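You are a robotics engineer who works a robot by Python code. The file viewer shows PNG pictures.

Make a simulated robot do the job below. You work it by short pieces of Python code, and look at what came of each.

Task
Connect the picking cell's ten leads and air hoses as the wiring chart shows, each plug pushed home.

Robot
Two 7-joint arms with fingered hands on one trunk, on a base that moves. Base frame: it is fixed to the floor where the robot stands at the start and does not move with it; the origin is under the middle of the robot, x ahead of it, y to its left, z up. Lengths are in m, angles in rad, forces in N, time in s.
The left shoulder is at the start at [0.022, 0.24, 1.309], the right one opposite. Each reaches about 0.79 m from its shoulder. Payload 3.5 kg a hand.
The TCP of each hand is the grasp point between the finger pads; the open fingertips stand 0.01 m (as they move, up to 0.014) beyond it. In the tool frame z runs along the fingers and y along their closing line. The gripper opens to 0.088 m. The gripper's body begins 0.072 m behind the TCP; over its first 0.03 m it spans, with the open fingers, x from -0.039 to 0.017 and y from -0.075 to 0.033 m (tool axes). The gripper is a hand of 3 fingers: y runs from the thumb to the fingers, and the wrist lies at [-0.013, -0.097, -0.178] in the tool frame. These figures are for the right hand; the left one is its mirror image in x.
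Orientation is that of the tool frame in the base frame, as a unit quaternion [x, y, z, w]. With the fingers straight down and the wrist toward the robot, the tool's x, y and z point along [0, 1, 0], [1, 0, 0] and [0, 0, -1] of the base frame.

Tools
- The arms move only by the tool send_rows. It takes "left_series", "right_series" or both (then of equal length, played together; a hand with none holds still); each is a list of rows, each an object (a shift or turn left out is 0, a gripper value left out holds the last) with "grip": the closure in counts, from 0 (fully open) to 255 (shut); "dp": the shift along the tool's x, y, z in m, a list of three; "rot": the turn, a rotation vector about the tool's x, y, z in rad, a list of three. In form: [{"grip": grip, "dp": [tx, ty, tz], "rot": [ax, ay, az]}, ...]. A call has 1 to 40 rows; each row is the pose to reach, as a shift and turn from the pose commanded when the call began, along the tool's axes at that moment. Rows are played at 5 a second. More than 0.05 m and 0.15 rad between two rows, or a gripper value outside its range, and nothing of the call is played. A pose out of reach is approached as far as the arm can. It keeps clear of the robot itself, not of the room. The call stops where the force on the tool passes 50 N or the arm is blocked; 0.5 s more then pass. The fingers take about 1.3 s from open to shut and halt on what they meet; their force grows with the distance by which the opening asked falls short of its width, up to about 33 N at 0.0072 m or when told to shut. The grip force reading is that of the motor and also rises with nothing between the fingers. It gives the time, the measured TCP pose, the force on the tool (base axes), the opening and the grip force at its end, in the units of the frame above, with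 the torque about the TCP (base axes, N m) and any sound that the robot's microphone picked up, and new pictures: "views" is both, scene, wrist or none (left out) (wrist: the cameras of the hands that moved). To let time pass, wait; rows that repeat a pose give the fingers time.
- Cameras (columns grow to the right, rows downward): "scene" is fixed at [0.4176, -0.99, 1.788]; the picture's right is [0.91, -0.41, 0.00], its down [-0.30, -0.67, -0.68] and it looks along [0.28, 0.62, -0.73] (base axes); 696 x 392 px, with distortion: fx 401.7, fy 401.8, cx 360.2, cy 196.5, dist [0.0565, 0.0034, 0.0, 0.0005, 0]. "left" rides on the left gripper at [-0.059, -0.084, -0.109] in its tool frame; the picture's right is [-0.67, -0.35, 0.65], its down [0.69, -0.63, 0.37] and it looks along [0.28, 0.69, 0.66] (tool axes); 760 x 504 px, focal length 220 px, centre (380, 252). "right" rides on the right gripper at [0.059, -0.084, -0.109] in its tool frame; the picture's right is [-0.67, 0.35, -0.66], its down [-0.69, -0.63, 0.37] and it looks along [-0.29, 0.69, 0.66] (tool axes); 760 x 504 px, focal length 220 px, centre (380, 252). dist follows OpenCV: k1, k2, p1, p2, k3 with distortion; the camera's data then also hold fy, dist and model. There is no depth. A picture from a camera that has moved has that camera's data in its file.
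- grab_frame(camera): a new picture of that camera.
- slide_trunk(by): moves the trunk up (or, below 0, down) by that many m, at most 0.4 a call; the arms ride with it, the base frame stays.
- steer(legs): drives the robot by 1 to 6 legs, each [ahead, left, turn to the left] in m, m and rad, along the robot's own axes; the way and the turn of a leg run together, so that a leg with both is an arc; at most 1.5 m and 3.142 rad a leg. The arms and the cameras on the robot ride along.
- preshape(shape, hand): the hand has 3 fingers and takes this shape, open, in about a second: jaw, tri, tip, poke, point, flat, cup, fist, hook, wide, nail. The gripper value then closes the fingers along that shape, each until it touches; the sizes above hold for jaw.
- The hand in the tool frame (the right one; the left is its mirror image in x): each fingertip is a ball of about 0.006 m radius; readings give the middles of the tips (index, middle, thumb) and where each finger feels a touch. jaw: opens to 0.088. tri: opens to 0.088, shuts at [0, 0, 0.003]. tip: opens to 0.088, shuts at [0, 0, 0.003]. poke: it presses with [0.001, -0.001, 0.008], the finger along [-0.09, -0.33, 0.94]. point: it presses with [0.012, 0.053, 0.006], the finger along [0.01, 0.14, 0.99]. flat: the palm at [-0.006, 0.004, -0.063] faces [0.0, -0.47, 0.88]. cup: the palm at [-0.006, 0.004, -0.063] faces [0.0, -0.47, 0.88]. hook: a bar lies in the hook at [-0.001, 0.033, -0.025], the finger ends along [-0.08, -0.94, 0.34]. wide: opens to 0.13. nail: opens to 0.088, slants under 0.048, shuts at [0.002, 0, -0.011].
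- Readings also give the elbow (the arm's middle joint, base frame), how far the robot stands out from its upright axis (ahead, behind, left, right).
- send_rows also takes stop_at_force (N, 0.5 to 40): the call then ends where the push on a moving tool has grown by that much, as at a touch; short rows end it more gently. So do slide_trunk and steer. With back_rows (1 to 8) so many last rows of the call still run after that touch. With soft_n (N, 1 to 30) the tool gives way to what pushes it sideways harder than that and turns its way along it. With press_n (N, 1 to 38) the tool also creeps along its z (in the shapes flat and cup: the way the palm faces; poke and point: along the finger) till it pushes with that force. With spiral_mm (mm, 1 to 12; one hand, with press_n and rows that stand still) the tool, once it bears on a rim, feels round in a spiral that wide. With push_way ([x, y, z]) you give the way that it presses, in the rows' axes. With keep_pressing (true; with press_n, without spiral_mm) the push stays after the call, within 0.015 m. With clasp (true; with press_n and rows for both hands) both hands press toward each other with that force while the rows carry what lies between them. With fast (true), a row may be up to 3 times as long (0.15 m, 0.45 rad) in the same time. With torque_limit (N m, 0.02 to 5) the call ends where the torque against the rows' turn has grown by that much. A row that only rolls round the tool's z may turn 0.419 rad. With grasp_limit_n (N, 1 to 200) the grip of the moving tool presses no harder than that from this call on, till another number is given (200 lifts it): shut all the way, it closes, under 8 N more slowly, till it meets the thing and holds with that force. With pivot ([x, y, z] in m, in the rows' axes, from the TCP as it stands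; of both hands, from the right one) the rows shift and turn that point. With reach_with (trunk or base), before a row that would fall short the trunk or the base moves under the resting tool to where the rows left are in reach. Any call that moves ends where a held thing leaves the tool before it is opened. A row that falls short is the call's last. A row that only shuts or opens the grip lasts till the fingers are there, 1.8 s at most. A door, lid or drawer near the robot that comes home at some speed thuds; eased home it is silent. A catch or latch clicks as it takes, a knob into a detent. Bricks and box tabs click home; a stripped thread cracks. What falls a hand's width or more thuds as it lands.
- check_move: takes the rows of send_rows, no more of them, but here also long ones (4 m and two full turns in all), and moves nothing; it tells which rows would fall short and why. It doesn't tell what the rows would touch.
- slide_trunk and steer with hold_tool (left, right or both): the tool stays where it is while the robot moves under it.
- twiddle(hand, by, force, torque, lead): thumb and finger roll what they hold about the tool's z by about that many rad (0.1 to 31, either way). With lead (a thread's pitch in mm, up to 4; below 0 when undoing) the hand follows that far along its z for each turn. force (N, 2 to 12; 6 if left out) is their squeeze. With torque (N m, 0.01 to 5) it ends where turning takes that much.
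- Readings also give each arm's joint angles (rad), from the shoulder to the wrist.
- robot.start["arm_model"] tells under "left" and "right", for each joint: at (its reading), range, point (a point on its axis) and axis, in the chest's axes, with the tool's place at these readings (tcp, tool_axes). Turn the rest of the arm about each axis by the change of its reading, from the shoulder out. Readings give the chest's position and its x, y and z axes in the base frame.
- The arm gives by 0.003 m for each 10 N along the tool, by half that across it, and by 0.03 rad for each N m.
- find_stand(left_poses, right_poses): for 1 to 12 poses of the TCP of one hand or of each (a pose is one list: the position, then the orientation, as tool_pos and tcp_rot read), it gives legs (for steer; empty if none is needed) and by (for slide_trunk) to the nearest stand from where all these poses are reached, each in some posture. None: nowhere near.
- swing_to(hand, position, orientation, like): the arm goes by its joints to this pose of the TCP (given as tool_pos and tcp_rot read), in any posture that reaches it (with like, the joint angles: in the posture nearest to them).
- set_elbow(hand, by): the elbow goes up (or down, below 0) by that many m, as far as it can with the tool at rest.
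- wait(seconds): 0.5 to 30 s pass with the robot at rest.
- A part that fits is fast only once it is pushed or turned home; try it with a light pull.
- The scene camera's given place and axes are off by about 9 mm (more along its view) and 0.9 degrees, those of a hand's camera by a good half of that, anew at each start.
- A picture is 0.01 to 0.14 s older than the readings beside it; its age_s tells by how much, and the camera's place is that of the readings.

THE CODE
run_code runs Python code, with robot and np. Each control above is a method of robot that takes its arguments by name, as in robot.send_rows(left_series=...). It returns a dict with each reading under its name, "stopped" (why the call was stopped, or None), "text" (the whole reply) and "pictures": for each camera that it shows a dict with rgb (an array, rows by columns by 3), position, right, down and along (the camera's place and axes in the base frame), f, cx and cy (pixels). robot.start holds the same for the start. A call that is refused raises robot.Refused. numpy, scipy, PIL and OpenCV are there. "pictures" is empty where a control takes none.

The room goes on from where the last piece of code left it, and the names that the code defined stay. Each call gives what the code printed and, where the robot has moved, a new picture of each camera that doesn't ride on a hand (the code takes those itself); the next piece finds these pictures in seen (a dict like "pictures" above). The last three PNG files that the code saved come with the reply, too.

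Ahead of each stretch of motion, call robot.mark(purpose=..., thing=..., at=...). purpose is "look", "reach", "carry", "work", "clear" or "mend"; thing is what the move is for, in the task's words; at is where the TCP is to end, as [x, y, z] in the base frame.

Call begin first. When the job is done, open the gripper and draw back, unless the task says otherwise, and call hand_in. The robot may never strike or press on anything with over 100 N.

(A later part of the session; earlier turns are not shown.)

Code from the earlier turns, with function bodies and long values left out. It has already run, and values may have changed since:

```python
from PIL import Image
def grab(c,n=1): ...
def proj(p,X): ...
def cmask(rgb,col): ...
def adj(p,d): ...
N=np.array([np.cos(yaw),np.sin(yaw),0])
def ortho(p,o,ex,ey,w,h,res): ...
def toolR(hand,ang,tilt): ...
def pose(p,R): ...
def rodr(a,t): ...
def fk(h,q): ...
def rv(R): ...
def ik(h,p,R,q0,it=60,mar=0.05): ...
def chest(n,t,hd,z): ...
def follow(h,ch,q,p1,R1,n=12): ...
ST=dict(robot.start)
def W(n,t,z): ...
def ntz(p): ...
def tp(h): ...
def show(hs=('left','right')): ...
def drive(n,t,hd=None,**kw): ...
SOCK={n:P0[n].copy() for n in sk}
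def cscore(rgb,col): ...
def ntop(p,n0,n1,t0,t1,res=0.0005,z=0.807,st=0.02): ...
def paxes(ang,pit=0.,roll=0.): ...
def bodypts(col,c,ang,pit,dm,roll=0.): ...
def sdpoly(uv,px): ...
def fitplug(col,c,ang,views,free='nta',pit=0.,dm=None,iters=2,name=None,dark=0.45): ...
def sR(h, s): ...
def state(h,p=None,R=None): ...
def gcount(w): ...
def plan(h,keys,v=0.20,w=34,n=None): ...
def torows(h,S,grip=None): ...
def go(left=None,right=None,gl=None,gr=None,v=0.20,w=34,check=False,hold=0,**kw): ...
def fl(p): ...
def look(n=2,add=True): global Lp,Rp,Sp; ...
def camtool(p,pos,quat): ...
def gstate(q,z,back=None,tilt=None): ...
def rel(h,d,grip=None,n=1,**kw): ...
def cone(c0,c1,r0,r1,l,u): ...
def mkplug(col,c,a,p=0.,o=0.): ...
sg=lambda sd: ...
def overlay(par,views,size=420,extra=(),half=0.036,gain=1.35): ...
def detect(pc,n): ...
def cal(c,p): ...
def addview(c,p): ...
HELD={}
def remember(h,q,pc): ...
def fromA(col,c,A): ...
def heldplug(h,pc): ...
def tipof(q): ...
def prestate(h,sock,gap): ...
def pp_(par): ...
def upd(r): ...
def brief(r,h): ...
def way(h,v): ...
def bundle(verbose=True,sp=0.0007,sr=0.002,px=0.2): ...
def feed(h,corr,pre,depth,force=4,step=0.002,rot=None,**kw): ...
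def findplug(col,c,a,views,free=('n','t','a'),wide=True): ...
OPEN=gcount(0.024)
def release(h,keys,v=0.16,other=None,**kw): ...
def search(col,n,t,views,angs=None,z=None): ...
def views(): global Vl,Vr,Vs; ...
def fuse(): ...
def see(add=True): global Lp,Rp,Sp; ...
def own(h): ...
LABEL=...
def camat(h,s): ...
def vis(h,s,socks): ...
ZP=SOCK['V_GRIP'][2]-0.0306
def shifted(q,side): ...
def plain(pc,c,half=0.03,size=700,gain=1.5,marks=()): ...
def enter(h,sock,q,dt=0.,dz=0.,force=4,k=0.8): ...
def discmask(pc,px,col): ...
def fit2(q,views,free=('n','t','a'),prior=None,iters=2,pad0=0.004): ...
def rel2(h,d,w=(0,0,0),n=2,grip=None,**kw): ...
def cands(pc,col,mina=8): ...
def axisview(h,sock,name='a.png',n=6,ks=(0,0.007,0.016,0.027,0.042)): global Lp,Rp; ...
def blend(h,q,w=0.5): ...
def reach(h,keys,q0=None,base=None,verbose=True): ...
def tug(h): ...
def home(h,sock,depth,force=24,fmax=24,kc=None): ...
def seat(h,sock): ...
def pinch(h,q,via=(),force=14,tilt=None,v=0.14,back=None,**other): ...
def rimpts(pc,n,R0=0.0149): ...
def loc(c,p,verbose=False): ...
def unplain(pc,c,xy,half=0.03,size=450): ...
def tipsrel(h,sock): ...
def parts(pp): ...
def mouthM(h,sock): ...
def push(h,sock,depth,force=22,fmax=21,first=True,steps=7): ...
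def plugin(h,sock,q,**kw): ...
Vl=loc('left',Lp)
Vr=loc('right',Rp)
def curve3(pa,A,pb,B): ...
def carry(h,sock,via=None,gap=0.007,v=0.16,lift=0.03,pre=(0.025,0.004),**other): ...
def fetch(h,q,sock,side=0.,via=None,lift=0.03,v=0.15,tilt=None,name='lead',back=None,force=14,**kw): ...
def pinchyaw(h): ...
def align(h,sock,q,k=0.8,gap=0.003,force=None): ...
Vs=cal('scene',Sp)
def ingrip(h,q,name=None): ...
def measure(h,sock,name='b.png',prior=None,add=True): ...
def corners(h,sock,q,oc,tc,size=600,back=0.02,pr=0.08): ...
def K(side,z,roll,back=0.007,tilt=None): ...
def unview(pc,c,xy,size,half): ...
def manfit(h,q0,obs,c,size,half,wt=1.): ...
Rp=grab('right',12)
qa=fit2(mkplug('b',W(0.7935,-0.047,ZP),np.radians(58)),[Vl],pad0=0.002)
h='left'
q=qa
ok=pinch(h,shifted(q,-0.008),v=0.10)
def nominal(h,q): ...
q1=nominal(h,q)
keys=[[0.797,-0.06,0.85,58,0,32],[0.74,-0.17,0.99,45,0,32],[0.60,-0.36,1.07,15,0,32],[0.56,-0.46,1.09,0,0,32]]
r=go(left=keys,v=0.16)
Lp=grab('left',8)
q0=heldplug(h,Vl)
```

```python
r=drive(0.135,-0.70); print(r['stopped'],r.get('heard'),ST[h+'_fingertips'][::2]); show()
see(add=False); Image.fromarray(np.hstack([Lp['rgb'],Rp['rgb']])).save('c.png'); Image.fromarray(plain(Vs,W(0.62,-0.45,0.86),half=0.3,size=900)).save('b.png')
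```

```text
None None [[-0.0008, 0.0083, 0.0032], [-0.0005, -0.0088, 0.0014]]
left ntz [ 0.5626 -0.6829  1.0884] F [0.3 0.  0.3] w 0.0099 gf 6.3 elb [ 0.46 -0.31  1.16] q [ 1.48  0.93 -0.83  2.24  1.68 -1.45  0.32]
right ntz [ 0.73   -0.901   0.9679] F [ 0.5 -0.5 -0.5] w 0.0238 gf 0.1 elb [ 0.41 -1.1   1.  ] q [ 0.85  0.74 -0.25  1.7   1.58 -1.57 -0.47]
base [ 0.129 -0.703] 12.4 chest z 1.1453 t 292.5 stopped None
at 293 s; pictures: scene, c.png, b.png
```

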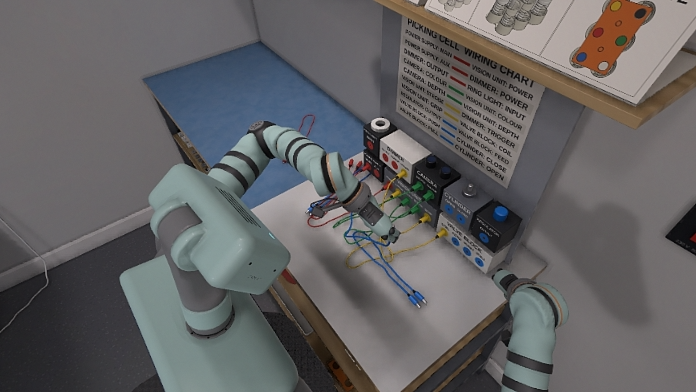

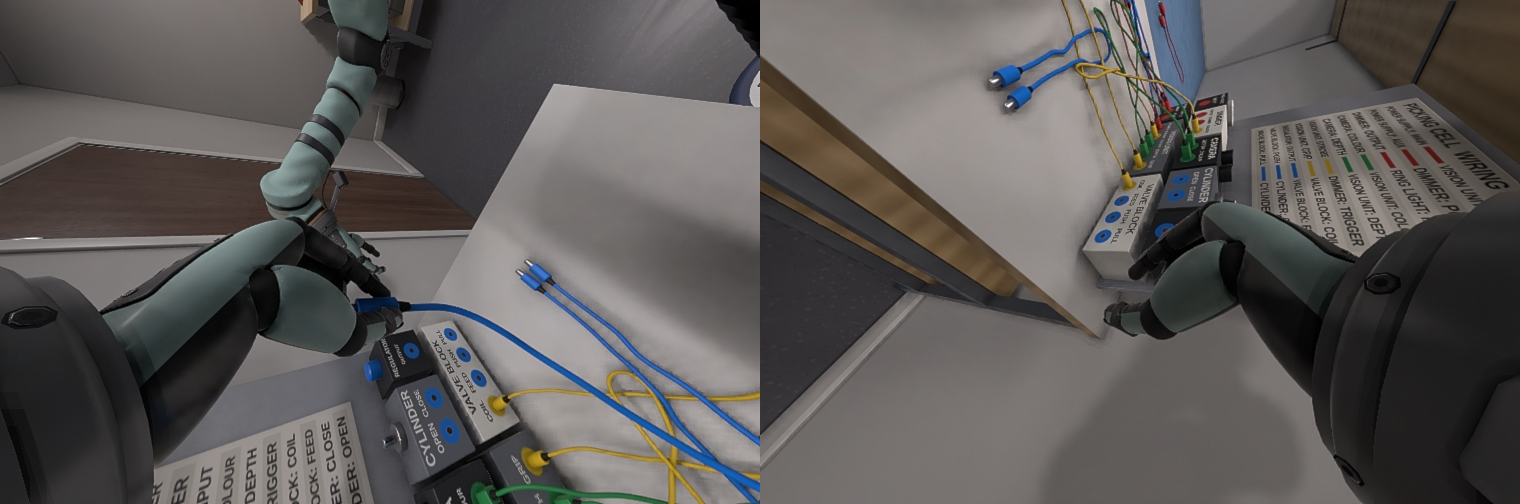

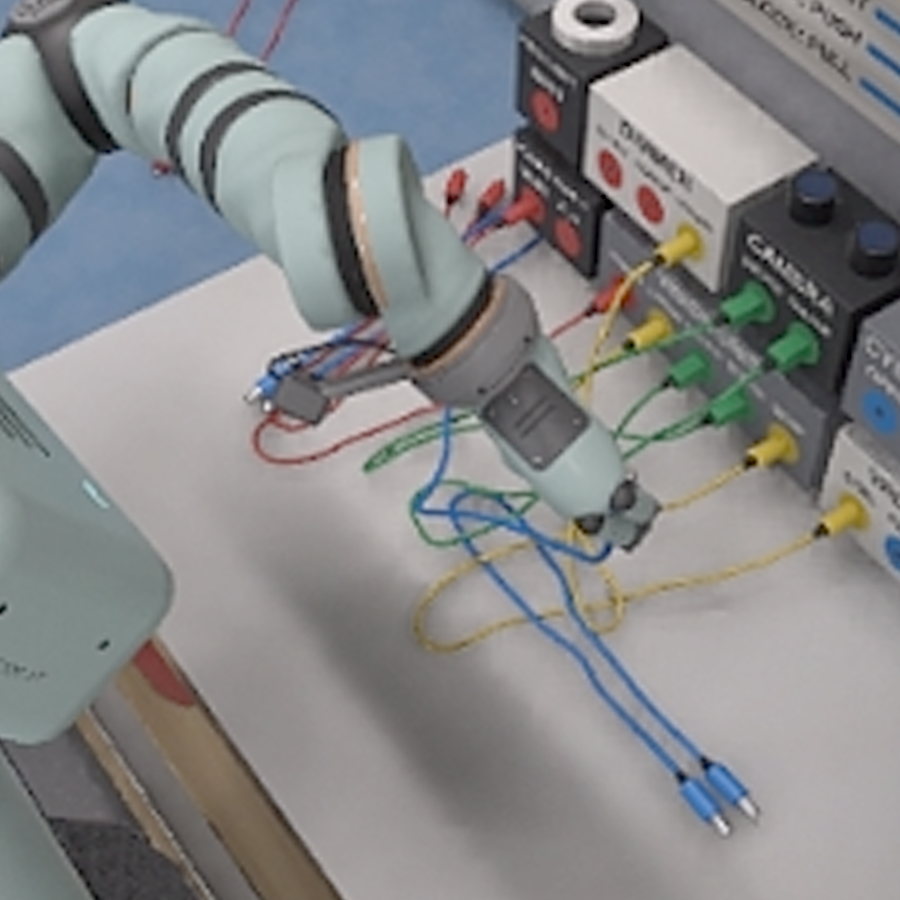

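```python
Rp=grab('right',10); Lp=grab('left',6); views()
a=Image.fromarray(Rp['rgb'][0:150,320:450]).resize((780,900),Image.BICUBIC); q0=heldplug(h,Vl)
b=Image.fromarray(plain(Vl,q0['c'],half=0.035,size=900,gain=1.8))
Image.fromarray(np.hstack([np.array(a),np.array(b)])).save('a.png'); print(proj(Vr,np.array([W(0.68,-0.285,0.806),W(0.585,-0.3,0.806),W(0.64,-0.36,0.806)])))
```

```text
[[382.08516044  51.93925762]
 [366.1608347   -4.81833511]
 [366.34067453  36.37303497]]
at 297 s; pictures: a.png
```

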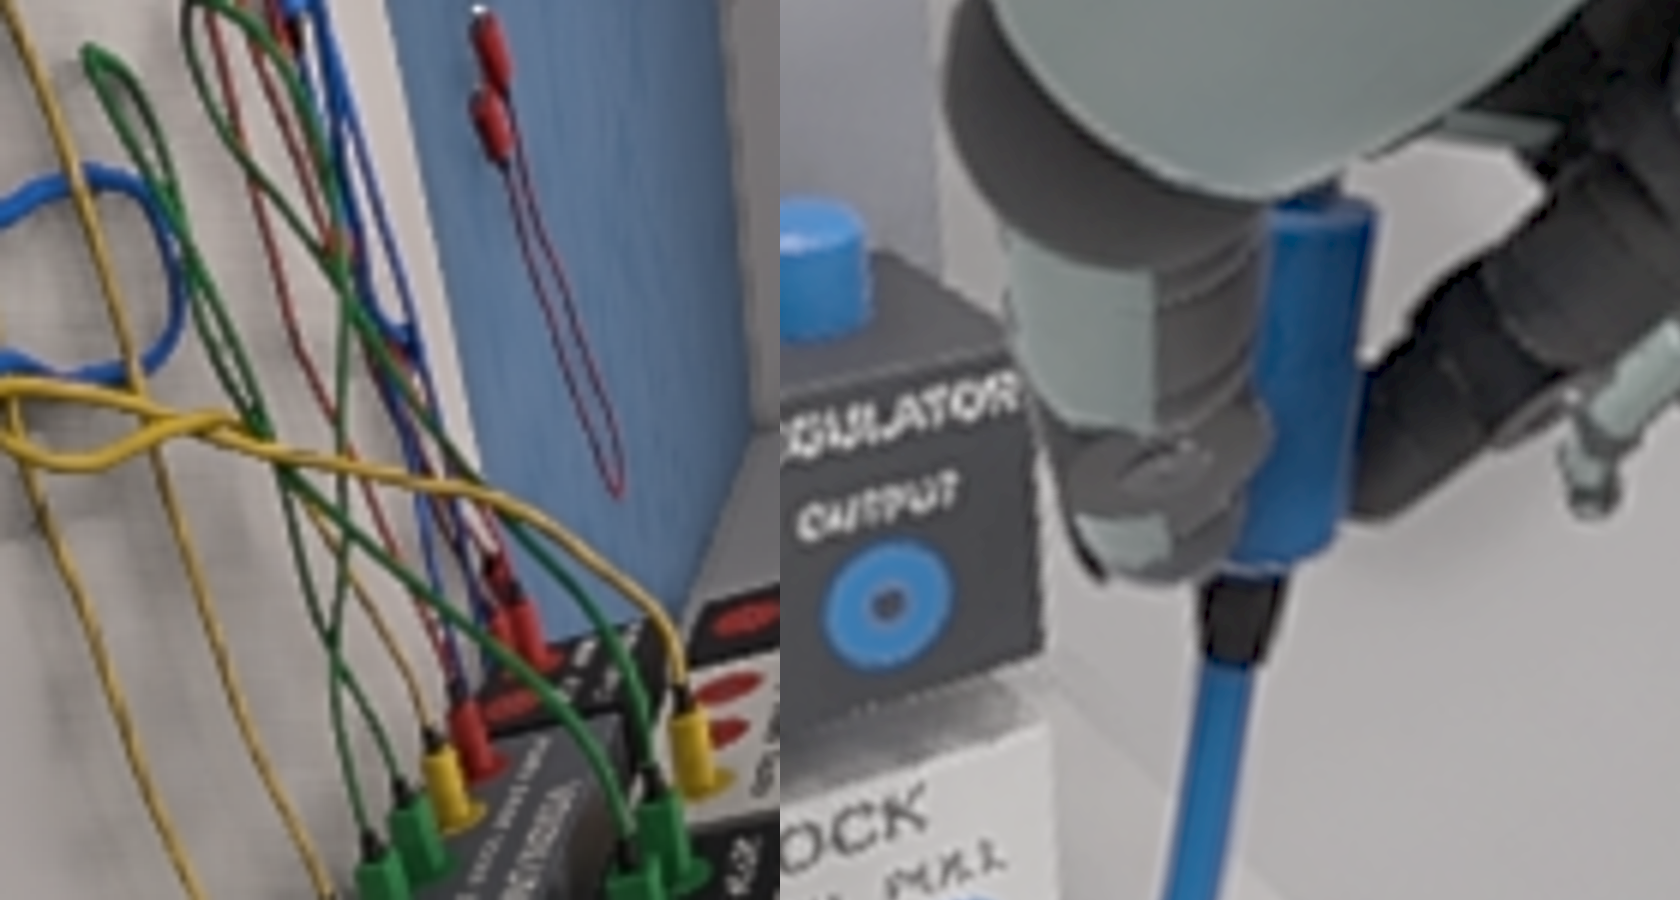

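```python
keys=[[0.51,-0.77,1.07,0,0,32]]; reach(h,keys)
r=go(left=keys,v=0.12); print(r['stopped'],ntz(ST[h+'_ft_force']).round(1),ST[h+'_fingertips'][::2],r.get('heard'),state(h).round(3))
see(add=False); Image.fromarray(np.hstack([Lp['rgb'],Rp['rgb']])).save('c.png'); Image.fromarray(plain(Vs,W(0.60,-0.42,0.82),half=0.22,size=900)).save('b.png')
```

```text
[ 0.51 -0.77  1.07  0.    0.   32.  ] err 0.2 q [ 1.62  0.64 -1.    2.24  1.5  -1.56  0.67] elbow [ 0.5  -0.4   1.17]
None [-0.6  1.5 -0.6] [[-0.0008, 0.0083, 0.0032], [0.0, -0.0085, 0.0031]] None [ 0.51  -0.768  1.07   0.037 -0.264 31.988]
at 302 s; pictures: scene, c.png, b.png
```

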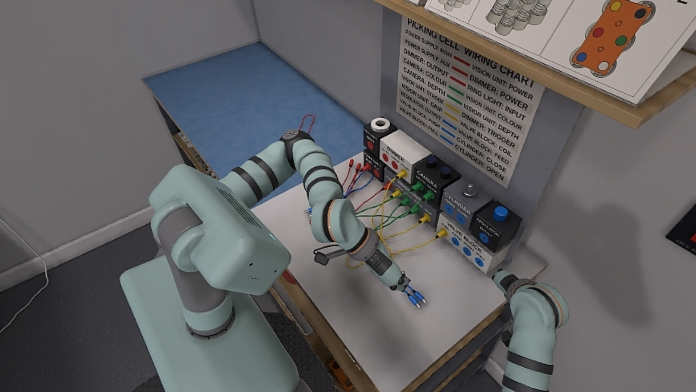

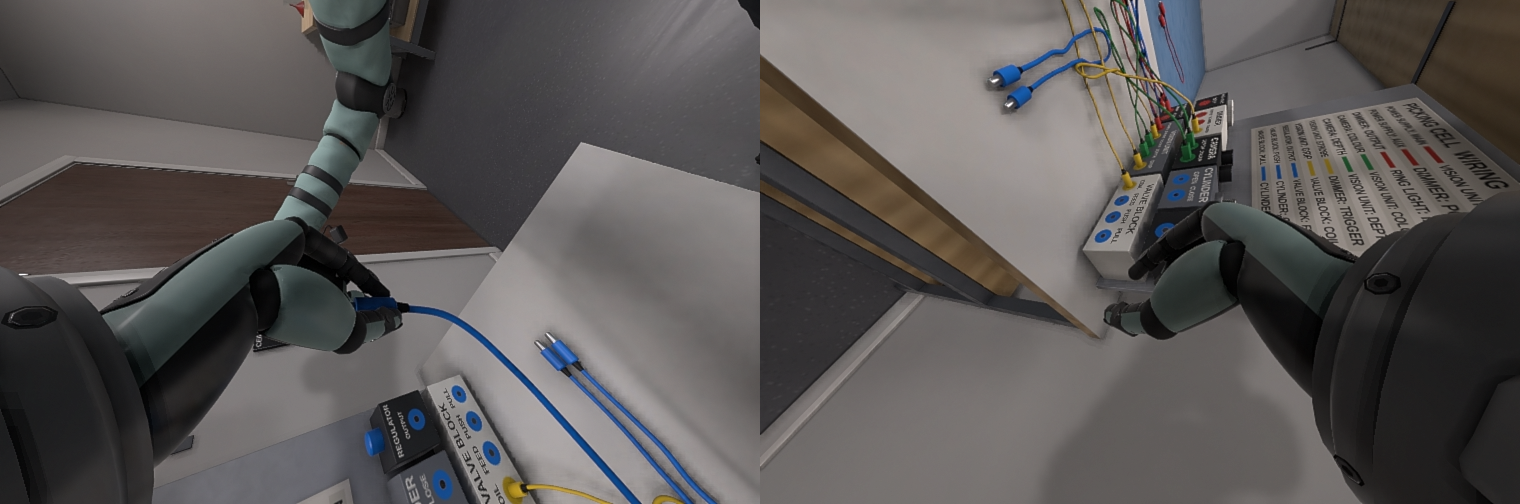

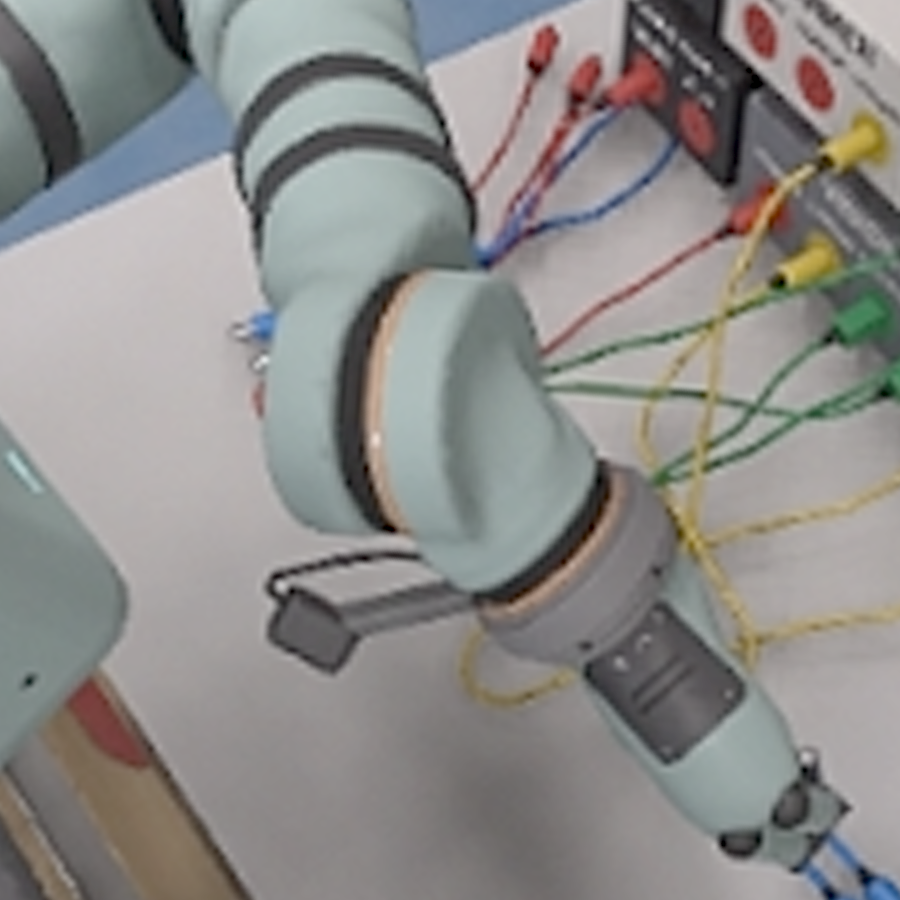

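```python
keys=[[0.515,-0.71,0.96,0,0,32],[0.61,-0.685,0.865,0,0,32],[0.725,-0.712,0.826,0,0,32]]; reach(h,keys)
r=go(left=keys,v=0.13); print(r['stopped'],ntz(ST[h+'_ft_force']).round(1),ST[h+'_fingertips'][::2],r.get('heard'),state(h).round(3))
see(); p,_=tp(h); Image.fromarray(np.hstack([plain(Vl,p,half=0.04,size=600),plain(Vr,p,half=0.04,size=600)])).save('a.png'); Image.fromarray(np.hstack([Lp['rgb'],Rp['rgb']])).save('c.png'); Image.fromarray(plain(Vs,W(0.60,-0.48,0.82),half=0.26,size=900)).save('b.png')
```

```text
[ 0.515 -0.71   0.96   0.     0.    32.   ] err 0.0 q [ 1.26  0.78 -1.1   2.38  1.15 -1.41  0.51] elbow [ 0.47 -0.33  1.08]
[ 0.61  -0.685  0.865  0.     0.    32.   ] err 0.0 q [ 1.09  0.79 -1.15  2.    1.01 -0.97  0.02] elbow [ 0.44 -0.31  1.03]
[ 0.725 -0.712  0.826  0.     0.    32.   ] err 0.1 q [ 1.23  0.57 -1.23  1.38  1.28 -0.68 -0.47] elbow [ 0.48 -0.39  1.04]
None [ 0.4 -0.2  0.1] [[-0.0008, 0.0083, 0.0032], [-0.0006, -0.0085, 0.0019]] None [ 0.727 -0.712  0.826 -0.06   0.225 32.153]
at 310 s; pictures: scene, a.png, c.png, b.png
```

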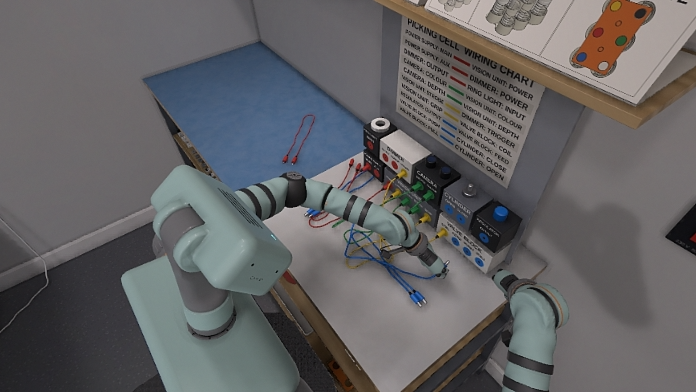

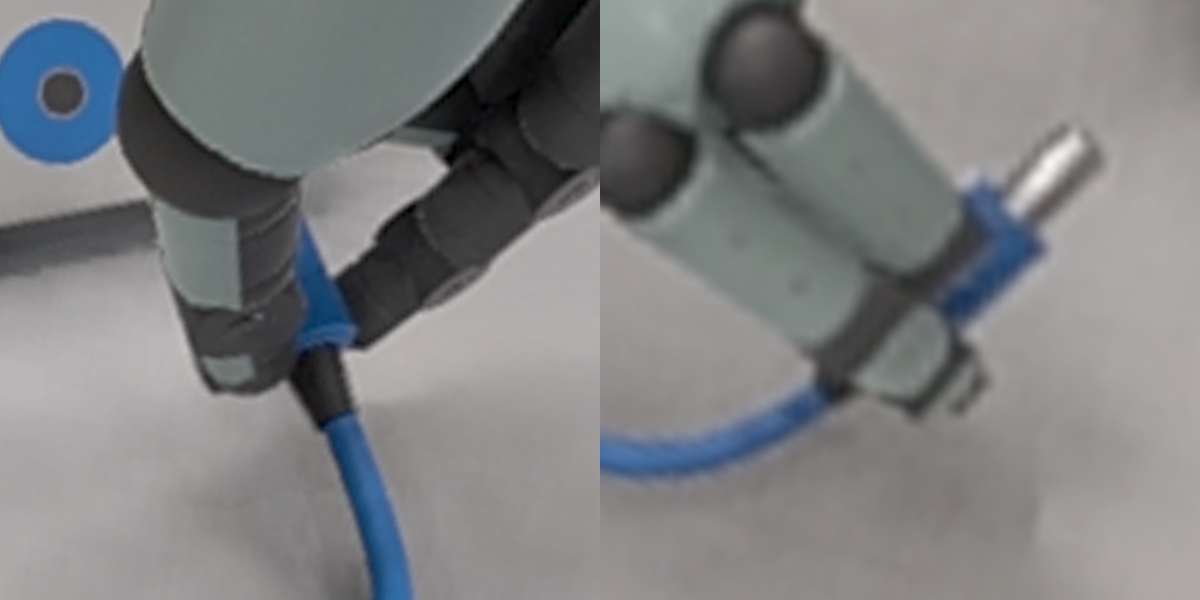

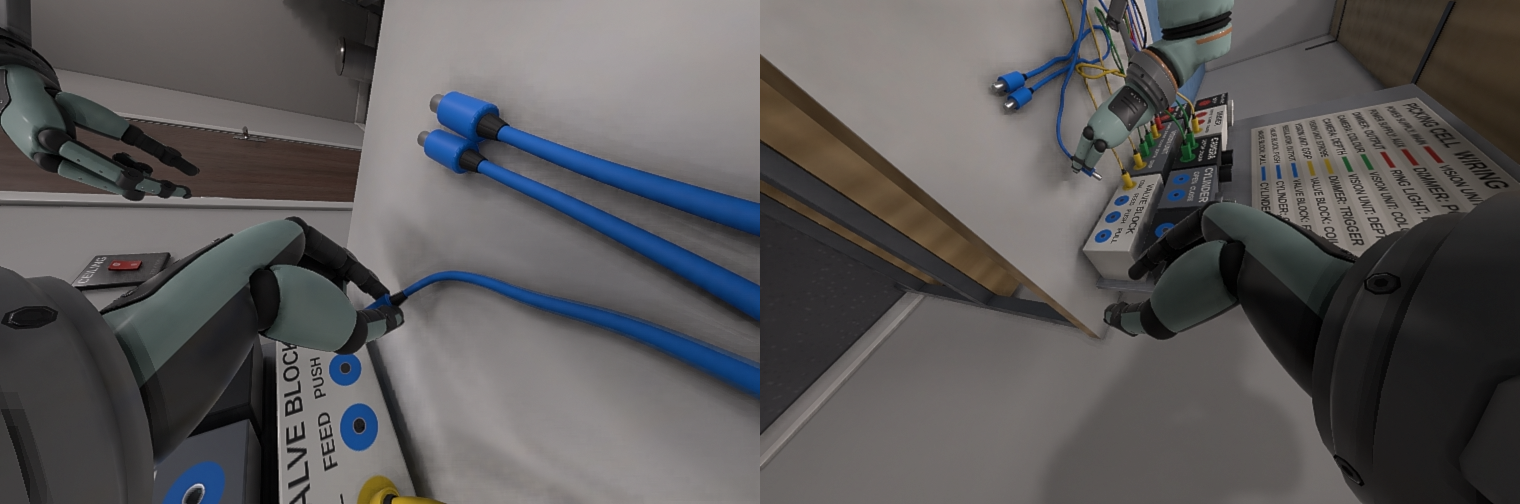

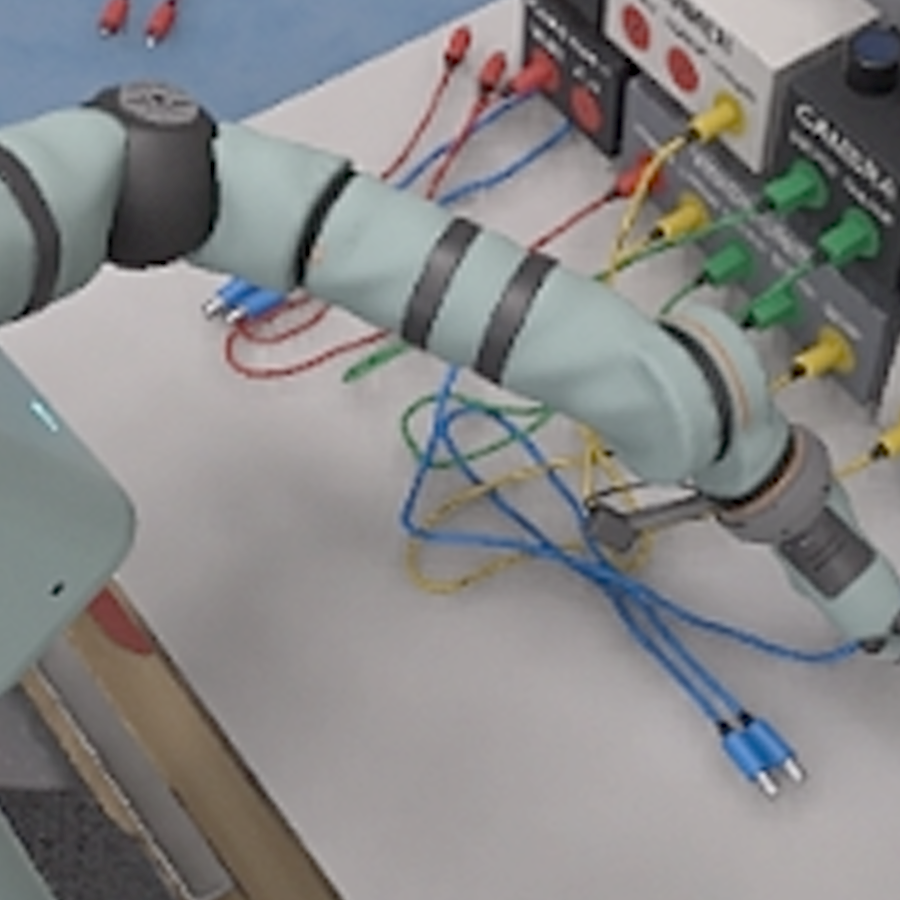

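```python
robot.mark(purpose='mend',thing='blue hose plug: lay it flat and grip it anew',at=fl(W(0.735,-0.712,0.811)))
r=go(left=[[0.733,-0.712,0.8125,0,0,32]],v=0.05); print(r['stopped'],ntz(ST[h+'_ft_force']).round(1),ST[h+'_fingertips'][::2])
r=rel(h,[0,0,0],grip=OPEN); print(r.get('heard'),ST[h+'_fingertips'][::2])
see(add=False); p,_=tp(h); Image.fromarray(np.hstack([plain(Vl,p,half=0.04,size=600),plain(Vr,p,half=0.04,size=600)])).save('a.png'); print(state(h).round(4),cands(Vl,'b'))
```

```text
None [ 0.6 -0.4 -0.6] [[-0.0005, 0.0097, 0.0029], [-0.0017, -0.0095, 0.0016]]
None [[-0.0002, 0.0179, 0.0037], [-0.0002, -0.0189, 0.0026]]
[ 0.733  -0.7123  0.8131 -0.0345 -0.2256 31.8384] [([0.624, -0.729], 541), ([0.621, -0.662], 278), ([0.632, -0.654], 301), ([0.746, -0.726], 153), ([0.657, -0.637], 321)]
at 313 s; pictures: scene, a.png
```

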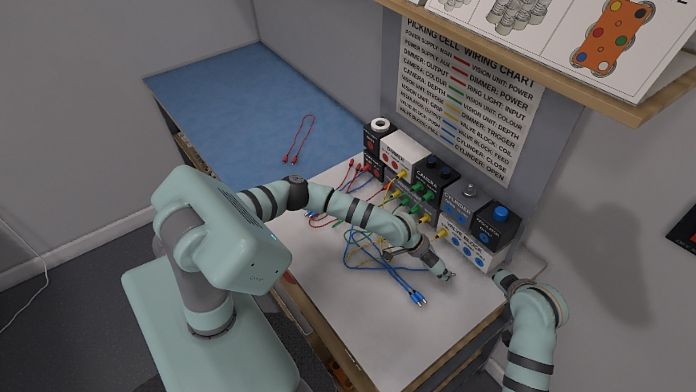

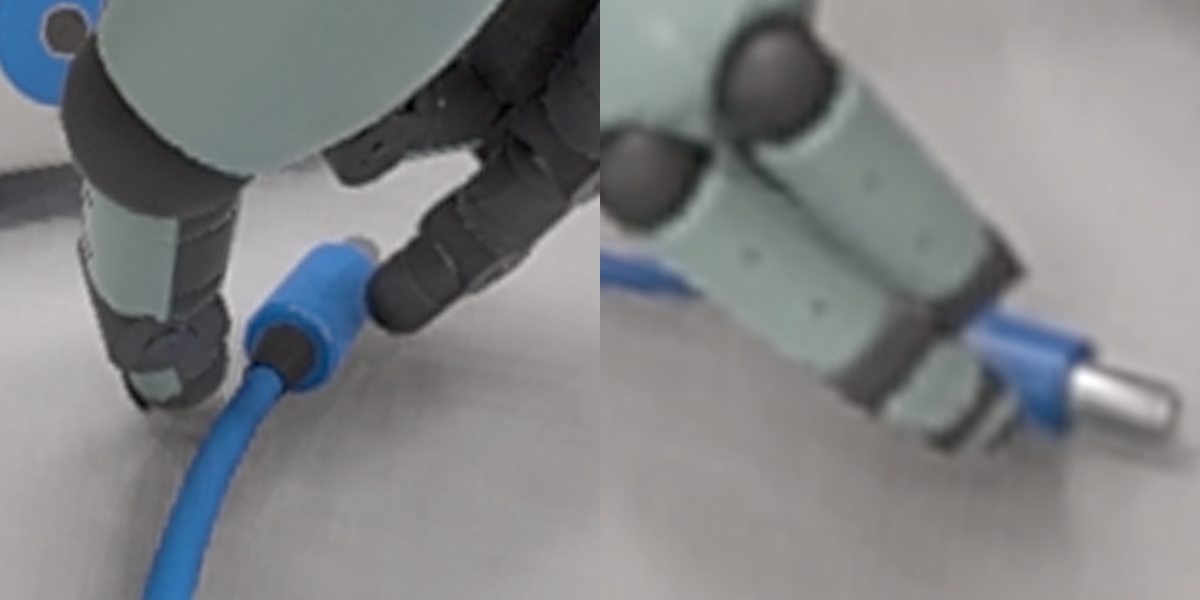

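```python
for s_ in ([0.72,-0.55,0.985,0,0,40],[0.75,-0.575,0.995,0,0,60],[0.76,-0.585,1.0,0,0,70],[0.765,-0.57,1.0,10,0,66]):
    print(s_,vis('left',s_,['VB_FEED','VB_PUSH','VB_PULL','CY_OPEN'])); reach('left',[[0.72,-0.70,0.88,0,0,32],s_])
```

```text
[0.72, -0.55, 0.985, 0, 0, 40] ['VB_FEED: px(438,252) margin 55 dist 0.34 ang 53', 'VB_PUSH: px(424,235) margin 56 dist 0.37 ang 56', 'VB_PULL: px(412,221) margin 57 dist 0.40 ang 59', 'CY_OPEN: px(389,289) margin -6 dist 0.27 ang 41']
[ 0.72 -0.7   0.88  0.    0.   32.  ] err 0.1 q [ 1.3   0.67 -1.2   1.53  1.34 -0.78 -0.38] elbow [ 0.48 -0.36  1.07]
[ 0.72  -0.55   0.985  0.     0.    40.   ] err 0.1 q [ 1.27  1.17 -1.06  1.81  1.65 -0.75 -0.68] elbow [ 0.42 -0.24  1.13]
[0.75, -0.575, 0.995, 0, 0, 60] ['VB_FEED: px(482,206) margin 118 dist 0.30 ang 52', 'VB_PUSH: px(460,191) margin 113 dist 0.33 ang 56', 'VB_PULL: px(442,178) margin 109 dist 0.36 ang 59', 'CY_OPEN: px(428,267) margin 39 dist 0.23 ang 38']
[ 0.72 -0.7   0.88  0.    0.   32.  ] err 0.1 q [ 1.3   0.67 -1.2   1.53  1.34 -0.78 -0.38] elbow [ 0.48 -0.36  1.07]
[ 0.75  -0.575  0.995  0.     0.    60.   ] err 0.0 q [ 1.17  1.08 -1.01  1.85  0.99 -0.56 -0.48] elbow [ 0.42 -0.25  1.1 ]
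[0.76, -0.585, 1.0, 0, 0, 70] ['VB_FEED: px(501,177) margin 152 dist 0.28 ang 52', 'VB_PUSH: px(474,162) margin 143 dist 0.30 ang 56', 'VB_PULL: px(453,151) margin 136 dist 0.34 ang 60', 'CY_OPEN: px(443,254) margin 58 dist 0.21 ang 37']
[ 0.72 -0.7   0.88  0.    0.   32.  ] err 0.1 q [ 1.3   0.67 -1.2   1.53  1.34 -0.78 -0.38] elbow [ 0.48 -0.36  1.07]
[ 0.76  -0.585  1.     0.     0.    70.   ] err 0.0 q [ 1.06  1.   -0.93  1.85  0.67 -0.53 -0.41] elbow [ 0.42 -0.26  1.07]
[0.765, -0.57, 1.0, 10, 0, 66] ['VB_FEED: px(485,161) margin 152 dist 0.28 ang 51', 'VB_PUSH: px(460,142) margin 147 dist 0.31 ang 55', 'VB_PULL: px(440,127) margin 144 dist 0.34 ang 58', 'CY_OPEN: px(426,234) margin 58 dist 0.22 ang 35']
[ 0.72 -0.7   0.88  0.    0.   32.  ] err 0.1 q [ 1.3   0.67 -1.2   1.53  1.34 -0.78 -0.38] elbow [ 0.48 -0.36  1.07]
[ 0.765 -0.57   1.    10.     0.    66.   ] err 0.0 q [ 1.09  0.98 -0.93  1.88  0.63 -0.77 -0.14] elbow [ 0.43 -0.27  1.07]
at 313 s; pictures: none, as the robot has not moved
```

```python
OBSL=[0.75,-0.575,0.998,0,0,62]
kr=[[0.73,-0.87,0.955,-25,0,31],[0.732,-0.735,0.872,-60,0,32]]; reach('right',kr)
robot.mark(purpose='reach',thing='blue air hose plug',at=fl(W(0.74,-0.72,0.811)))
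r=go(left=[[0.726,-0.712,0.87,0,0,32],[0.73,-0.675,0.965,0,0,46],OBSL],right=kr,gr=OPEN,v=0.16,hold=1); print(r['stopped'],r.get('heard')); show()
see(); print(cands(Vr,'b')); ntop(Vr,0.58,0.83,-0.84,-0.52,res=0.0004,st=0.02).save('a.png'); Image.fromarray(np.hstack([Lp['rgb'],Rp['rgb']])).save('c.png')
```

```text
[  0.73   -0.87    0.955 -25.      0.     31.   ] err 0.2 q [ 0.85  0.66 -0.34  1.79  1.27 -1.57 -0.13] elbow [ 0.42 -1.08  0.98]
[  0.732  -0.735   0.872 -60.      0.     32.   ] err 0.0 q [ 0.95  0.15 -0.62  1.47  0.49 -1.78  0.68] elbow [ 0.43 -0.92  0.94]
None None
left ntz [ 0.7487 -0.5763  0.9982] F [-1.   0.2  0.6] w 0.0234 gf 0.1 elb [ 0.42 -0.26  1.1 ] q [ 1.16  1.08 -1.01  1.87  0.92 -0.56 -0.44]
right ntz [ 0.731  -0.7338  0.8716] F [-0.  -0.2 -0.1] w 0.0235 gf 0.1 elb [ 0.44 -0.93  0.95] q [ 0.98  0.18 -0.67  1.47  0.55 -1.78  0.73]
base [ 0.129 -0.703] 12.4 chest z 1.1434 t 316.2 stopped None
[([0.639, -0.652], 1185), ([0.621, -0.69], 185), ([0.742, -0.722], 289), ([0.626, -0.727], 974)]
at 316 s; pictures: scene, a.png, c.png
```

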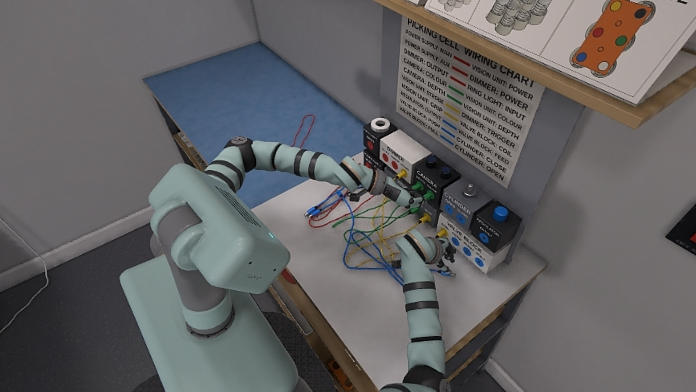

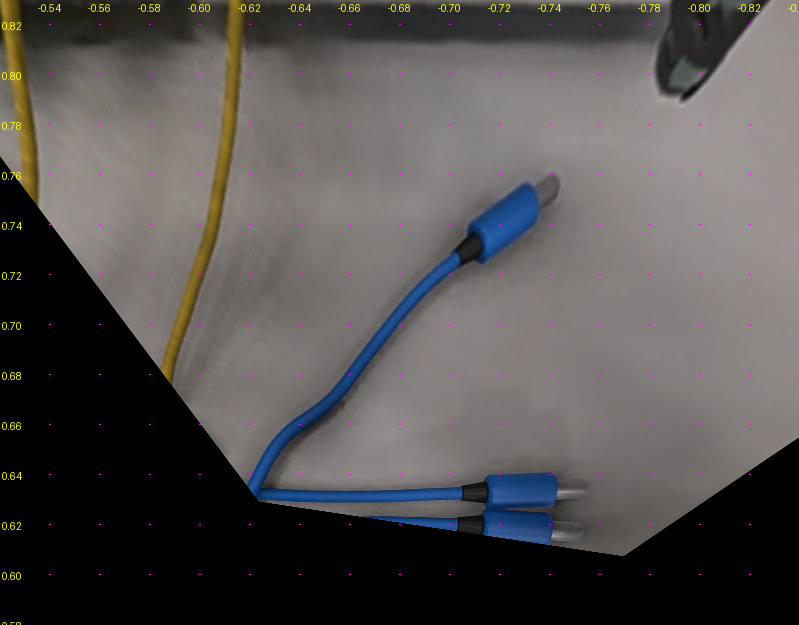

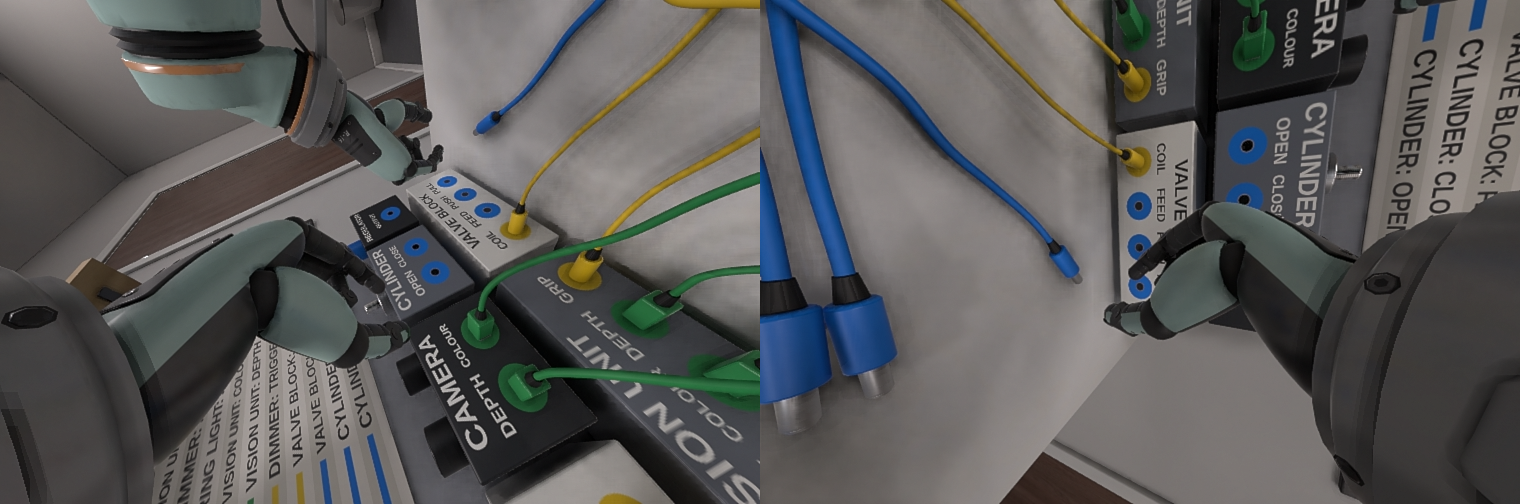

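```python
h='right'; sock='VB_FEED'
q=fit2(mkplug('b',W(0.742,-0.722,ZP),np.radians(-50)),[Vr,Vl]); print(pp_(q))
robot.mark(purpose='reach',thing='blue air hose plug',at=fl(q['c']))
ok=q['rms']<0.2 and pinch(h,q,v=0.12); print(ok)
if ok:
    see(add=False); q1=nominal(h,q); q1=fit2(q1,[Vr,Vl],prior=dict(n=.001,t=.001,a=.004)); print(pp_(q1)); remember(h,q1,Vr); print(HELD[h]['ct']); overlay(q1,[Vr,Vl],size=500).save('a.png')
```

```text
n 0.7411 t -0.7208 z 0.8060 a -53.7 p 0.0 o 0.0 rms 0.093 nv 2
down [  0.7373  -0.7165   0.8118 -53.9706   0.0593  32.003 ] [0.5 0.2 0.7] None
pressed 0.8106 [ 1.  -0.5  1.9] [[0.0038, 0.0203, 0.0102], None, [0.0027, -0.0226, 0.0099]]
shut 13.7 [[0.0014, 0.0115, 0.0033], [0.0007, -0.0099, 0.0017]] [[0.0013, 0.0083, 0.0036], None, [-0.0001, -0.0063, 0.0028]] None
True
n 0.7417 t -0.7197 z 0.8060 a -54.4 p 0.0 o 0.0 rms 0.109 nv 2
[-0.00311747  0.00030469  0.0065082 ]
at 320 s; pictures: scene, a.png
```

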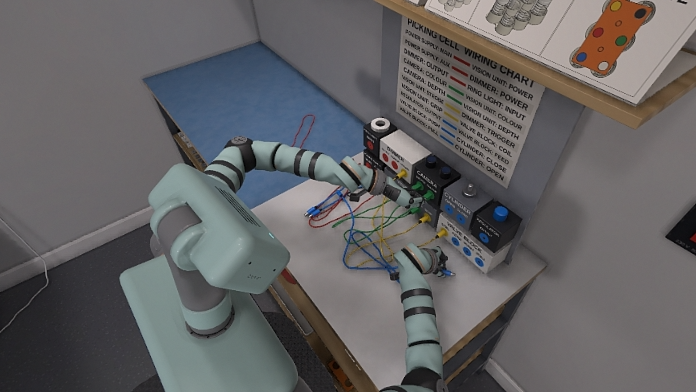

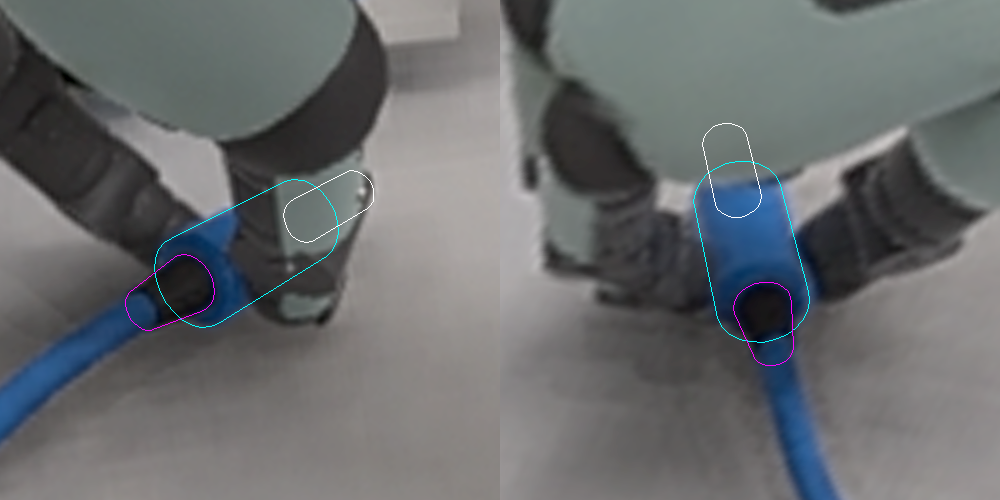

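```python
robot.mark(purpose='carry',thing='blue air hose plug to '+LABEL[sock],at=fl(SOCK[sock]-0.035*N))
r=carry(h,sock,via=[[0.738,-0.698,0.838,-25,0,32]],gap=0.009,v=0.10,lift=0.012,pre=(0.018,0.002))
q=measure(h,sock,prior=dict(n=.002,t=.002,z=.002,a=.03,p=.10)); print(tipsrel(h,sock)); overlay(q,own(h),size=600,extra=[SOCK[sock]],half=0.036).save('b.png')
```

```text
carried [ 0.7775 -0.6754  0.8406  0.4759  0.4392 32.0677] [0.2 0.7 0.4] [[0.0014, 0.0115, 0.0033], [0.0006, -0.012, 0.0023]] 6.2 None None
pred n 0.7834 t -0.6755 z 0.8360 a -0.1 p 0.1 o 0.2 rms 0.000 nv  tip [-9.3 -0.5 -0.6] ns 7 10 pinch yaw 0.8
fit  n 0.7834 t -0.6764 z 0.8364 a -4.4 p 6.4 o 0.2 rms 0.177 nv 2 tip [-9.5 -3.5  2.9]
[[-43.   10.9  -0. ]
 [-42.6 -12.6   1.1]]
at 323 s; pictures: scene, b.png
```

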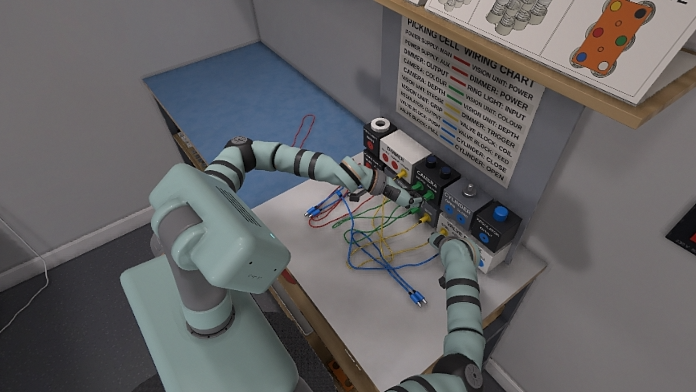

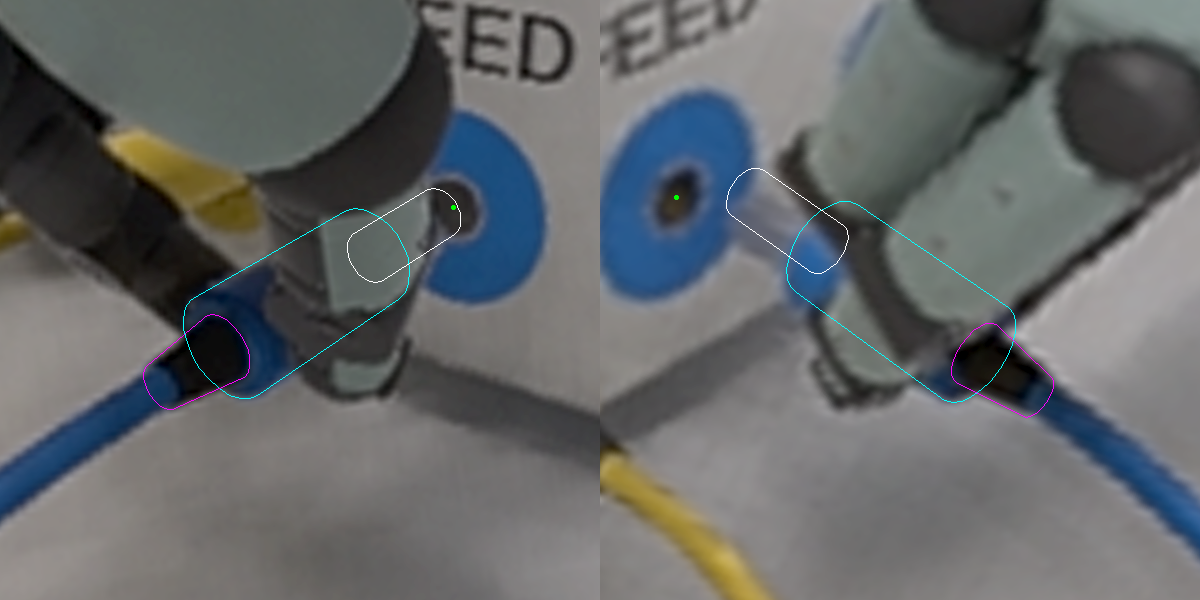

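```python
o,t=own(h)
qm=manfit(h,q,[(o,-0.0228,(163,385)),(o,-0.013,(221,347)),(t,0.028,(143,212)),(t,0.013,(215,272)),(t,-0.0228,(437,392))],q['c'],600,0.036)
print(pp_(qm),(1000*ntz(tipof(qm)-SOCK[sock])).round(1))
overlay(qm,[o,t],size=600,extra=[SOCK[sock]],half=0.036).save('b.png')
```

```text
[-0.1  0.1  0.1  0.2 -0.3 -0.2  0.   0.6 -0.5 -0.  -0.9  0.7 -0.   0.1
 -0.1 -0.4]
n 0.7837 t -0.6759 z 0.8352 a -3.1 p 2.4 o 0.0 rms 0.367 nv  [-9.1 -2.3 -0.3]
at 323 s; pictures: b.png
```

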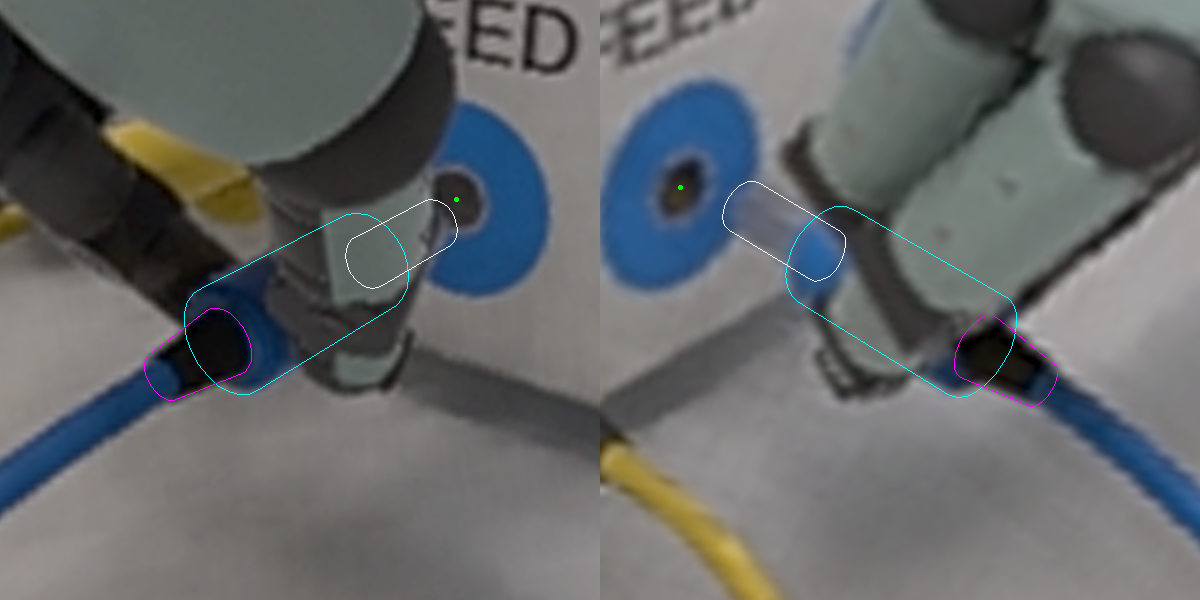

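```python
q2,dep=enter(h,sock,qm); o,t=own(h); q0=heldplug(h,o); print(dep,(1000*ntz(tipof(q0)-SOCK[sock])).round(1),tipsrel(h,sock))
overlay(q0,[o,t],size=600,extra=[SOCK[sock]],half=0.030).save('b.png')
```

```text
fed [ 0.6 -0.4  0.2] stopped in row 10 (r None
pred n 0.7998 t -0.6761 z 0.8366 a -0.9 p 0.4 o -0.4 rms 0.000 nv  tip [ 7.1 -1.5  0.2] ns 3 10 pinch yaw 7.1
fit  n 0.7992 t -0.6776 z 0.8380 a -6.8 p 5.5 o -0.4 rms 0.144 nv 2 tip [ 6.1 -5.9  4.1]
0.006149578693603801 [ 7.1 -1.5  0.2] [[-27.9   8.8  -0.1]
 [-25.4 -10.8   3.2]]
at 325 s; pictures: scene, b.png
```

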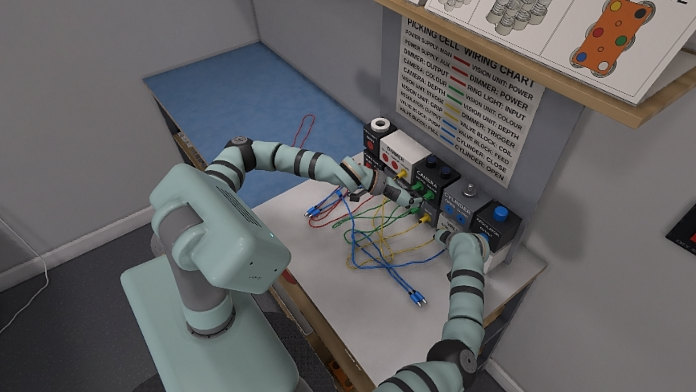

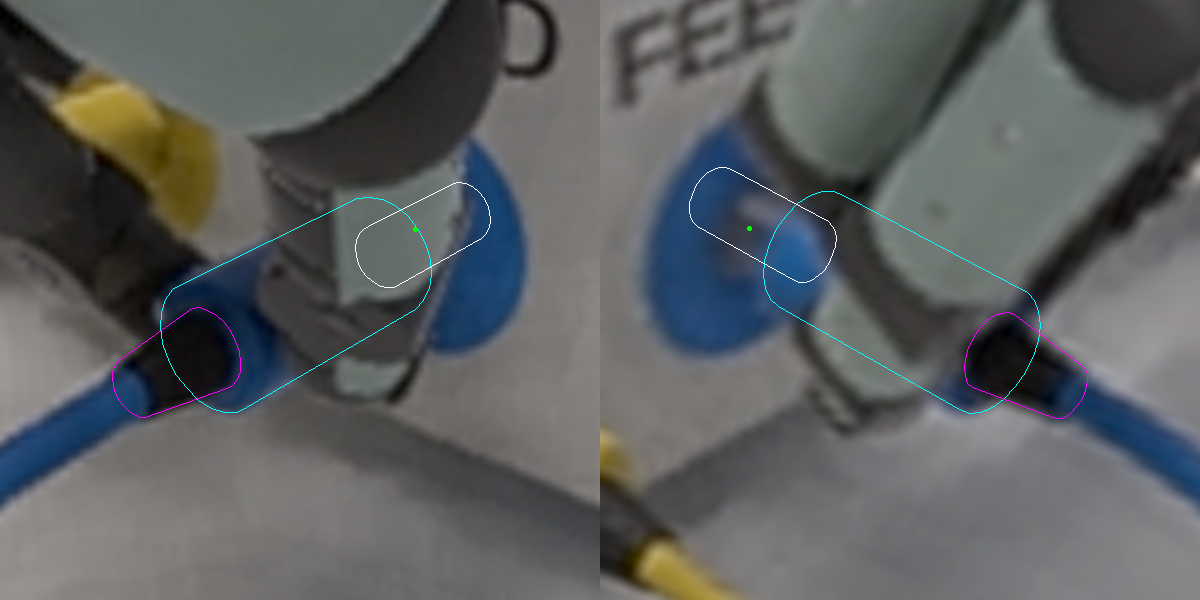

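```python
q3,hd=push(h,sock,dep)
```

```text
step 0 F [-4.3 -0.4 -0.6] M [-0.03 -0.08  0.01] gf 22.1 tips [-0.0002, 0.0101, 0.0032] [0.0007, -0.0092, 0.002] gap 22.5 None None
 step 1 F [-10.2   1.4  -0.1] M [-0.01 -0.06 -0.01] gf 22.5 tips [-0.0002, 0.0101, 0.0032] [0.0023, -0.0084, 0.0019] gap 20.2 None None
 step 2 F [-10.3   1.3  -0.3] M [-0.01 -0.01 -0.02] gf 21.8 tips [-0.0002, 0.0101, 0.0032] [0.0023, -0.0084, 0.0019] gap 17.2 None snap
seat [-13.2  -0.4  -1.2] 0.172
at 328 s; pictures: scene, c.png
```

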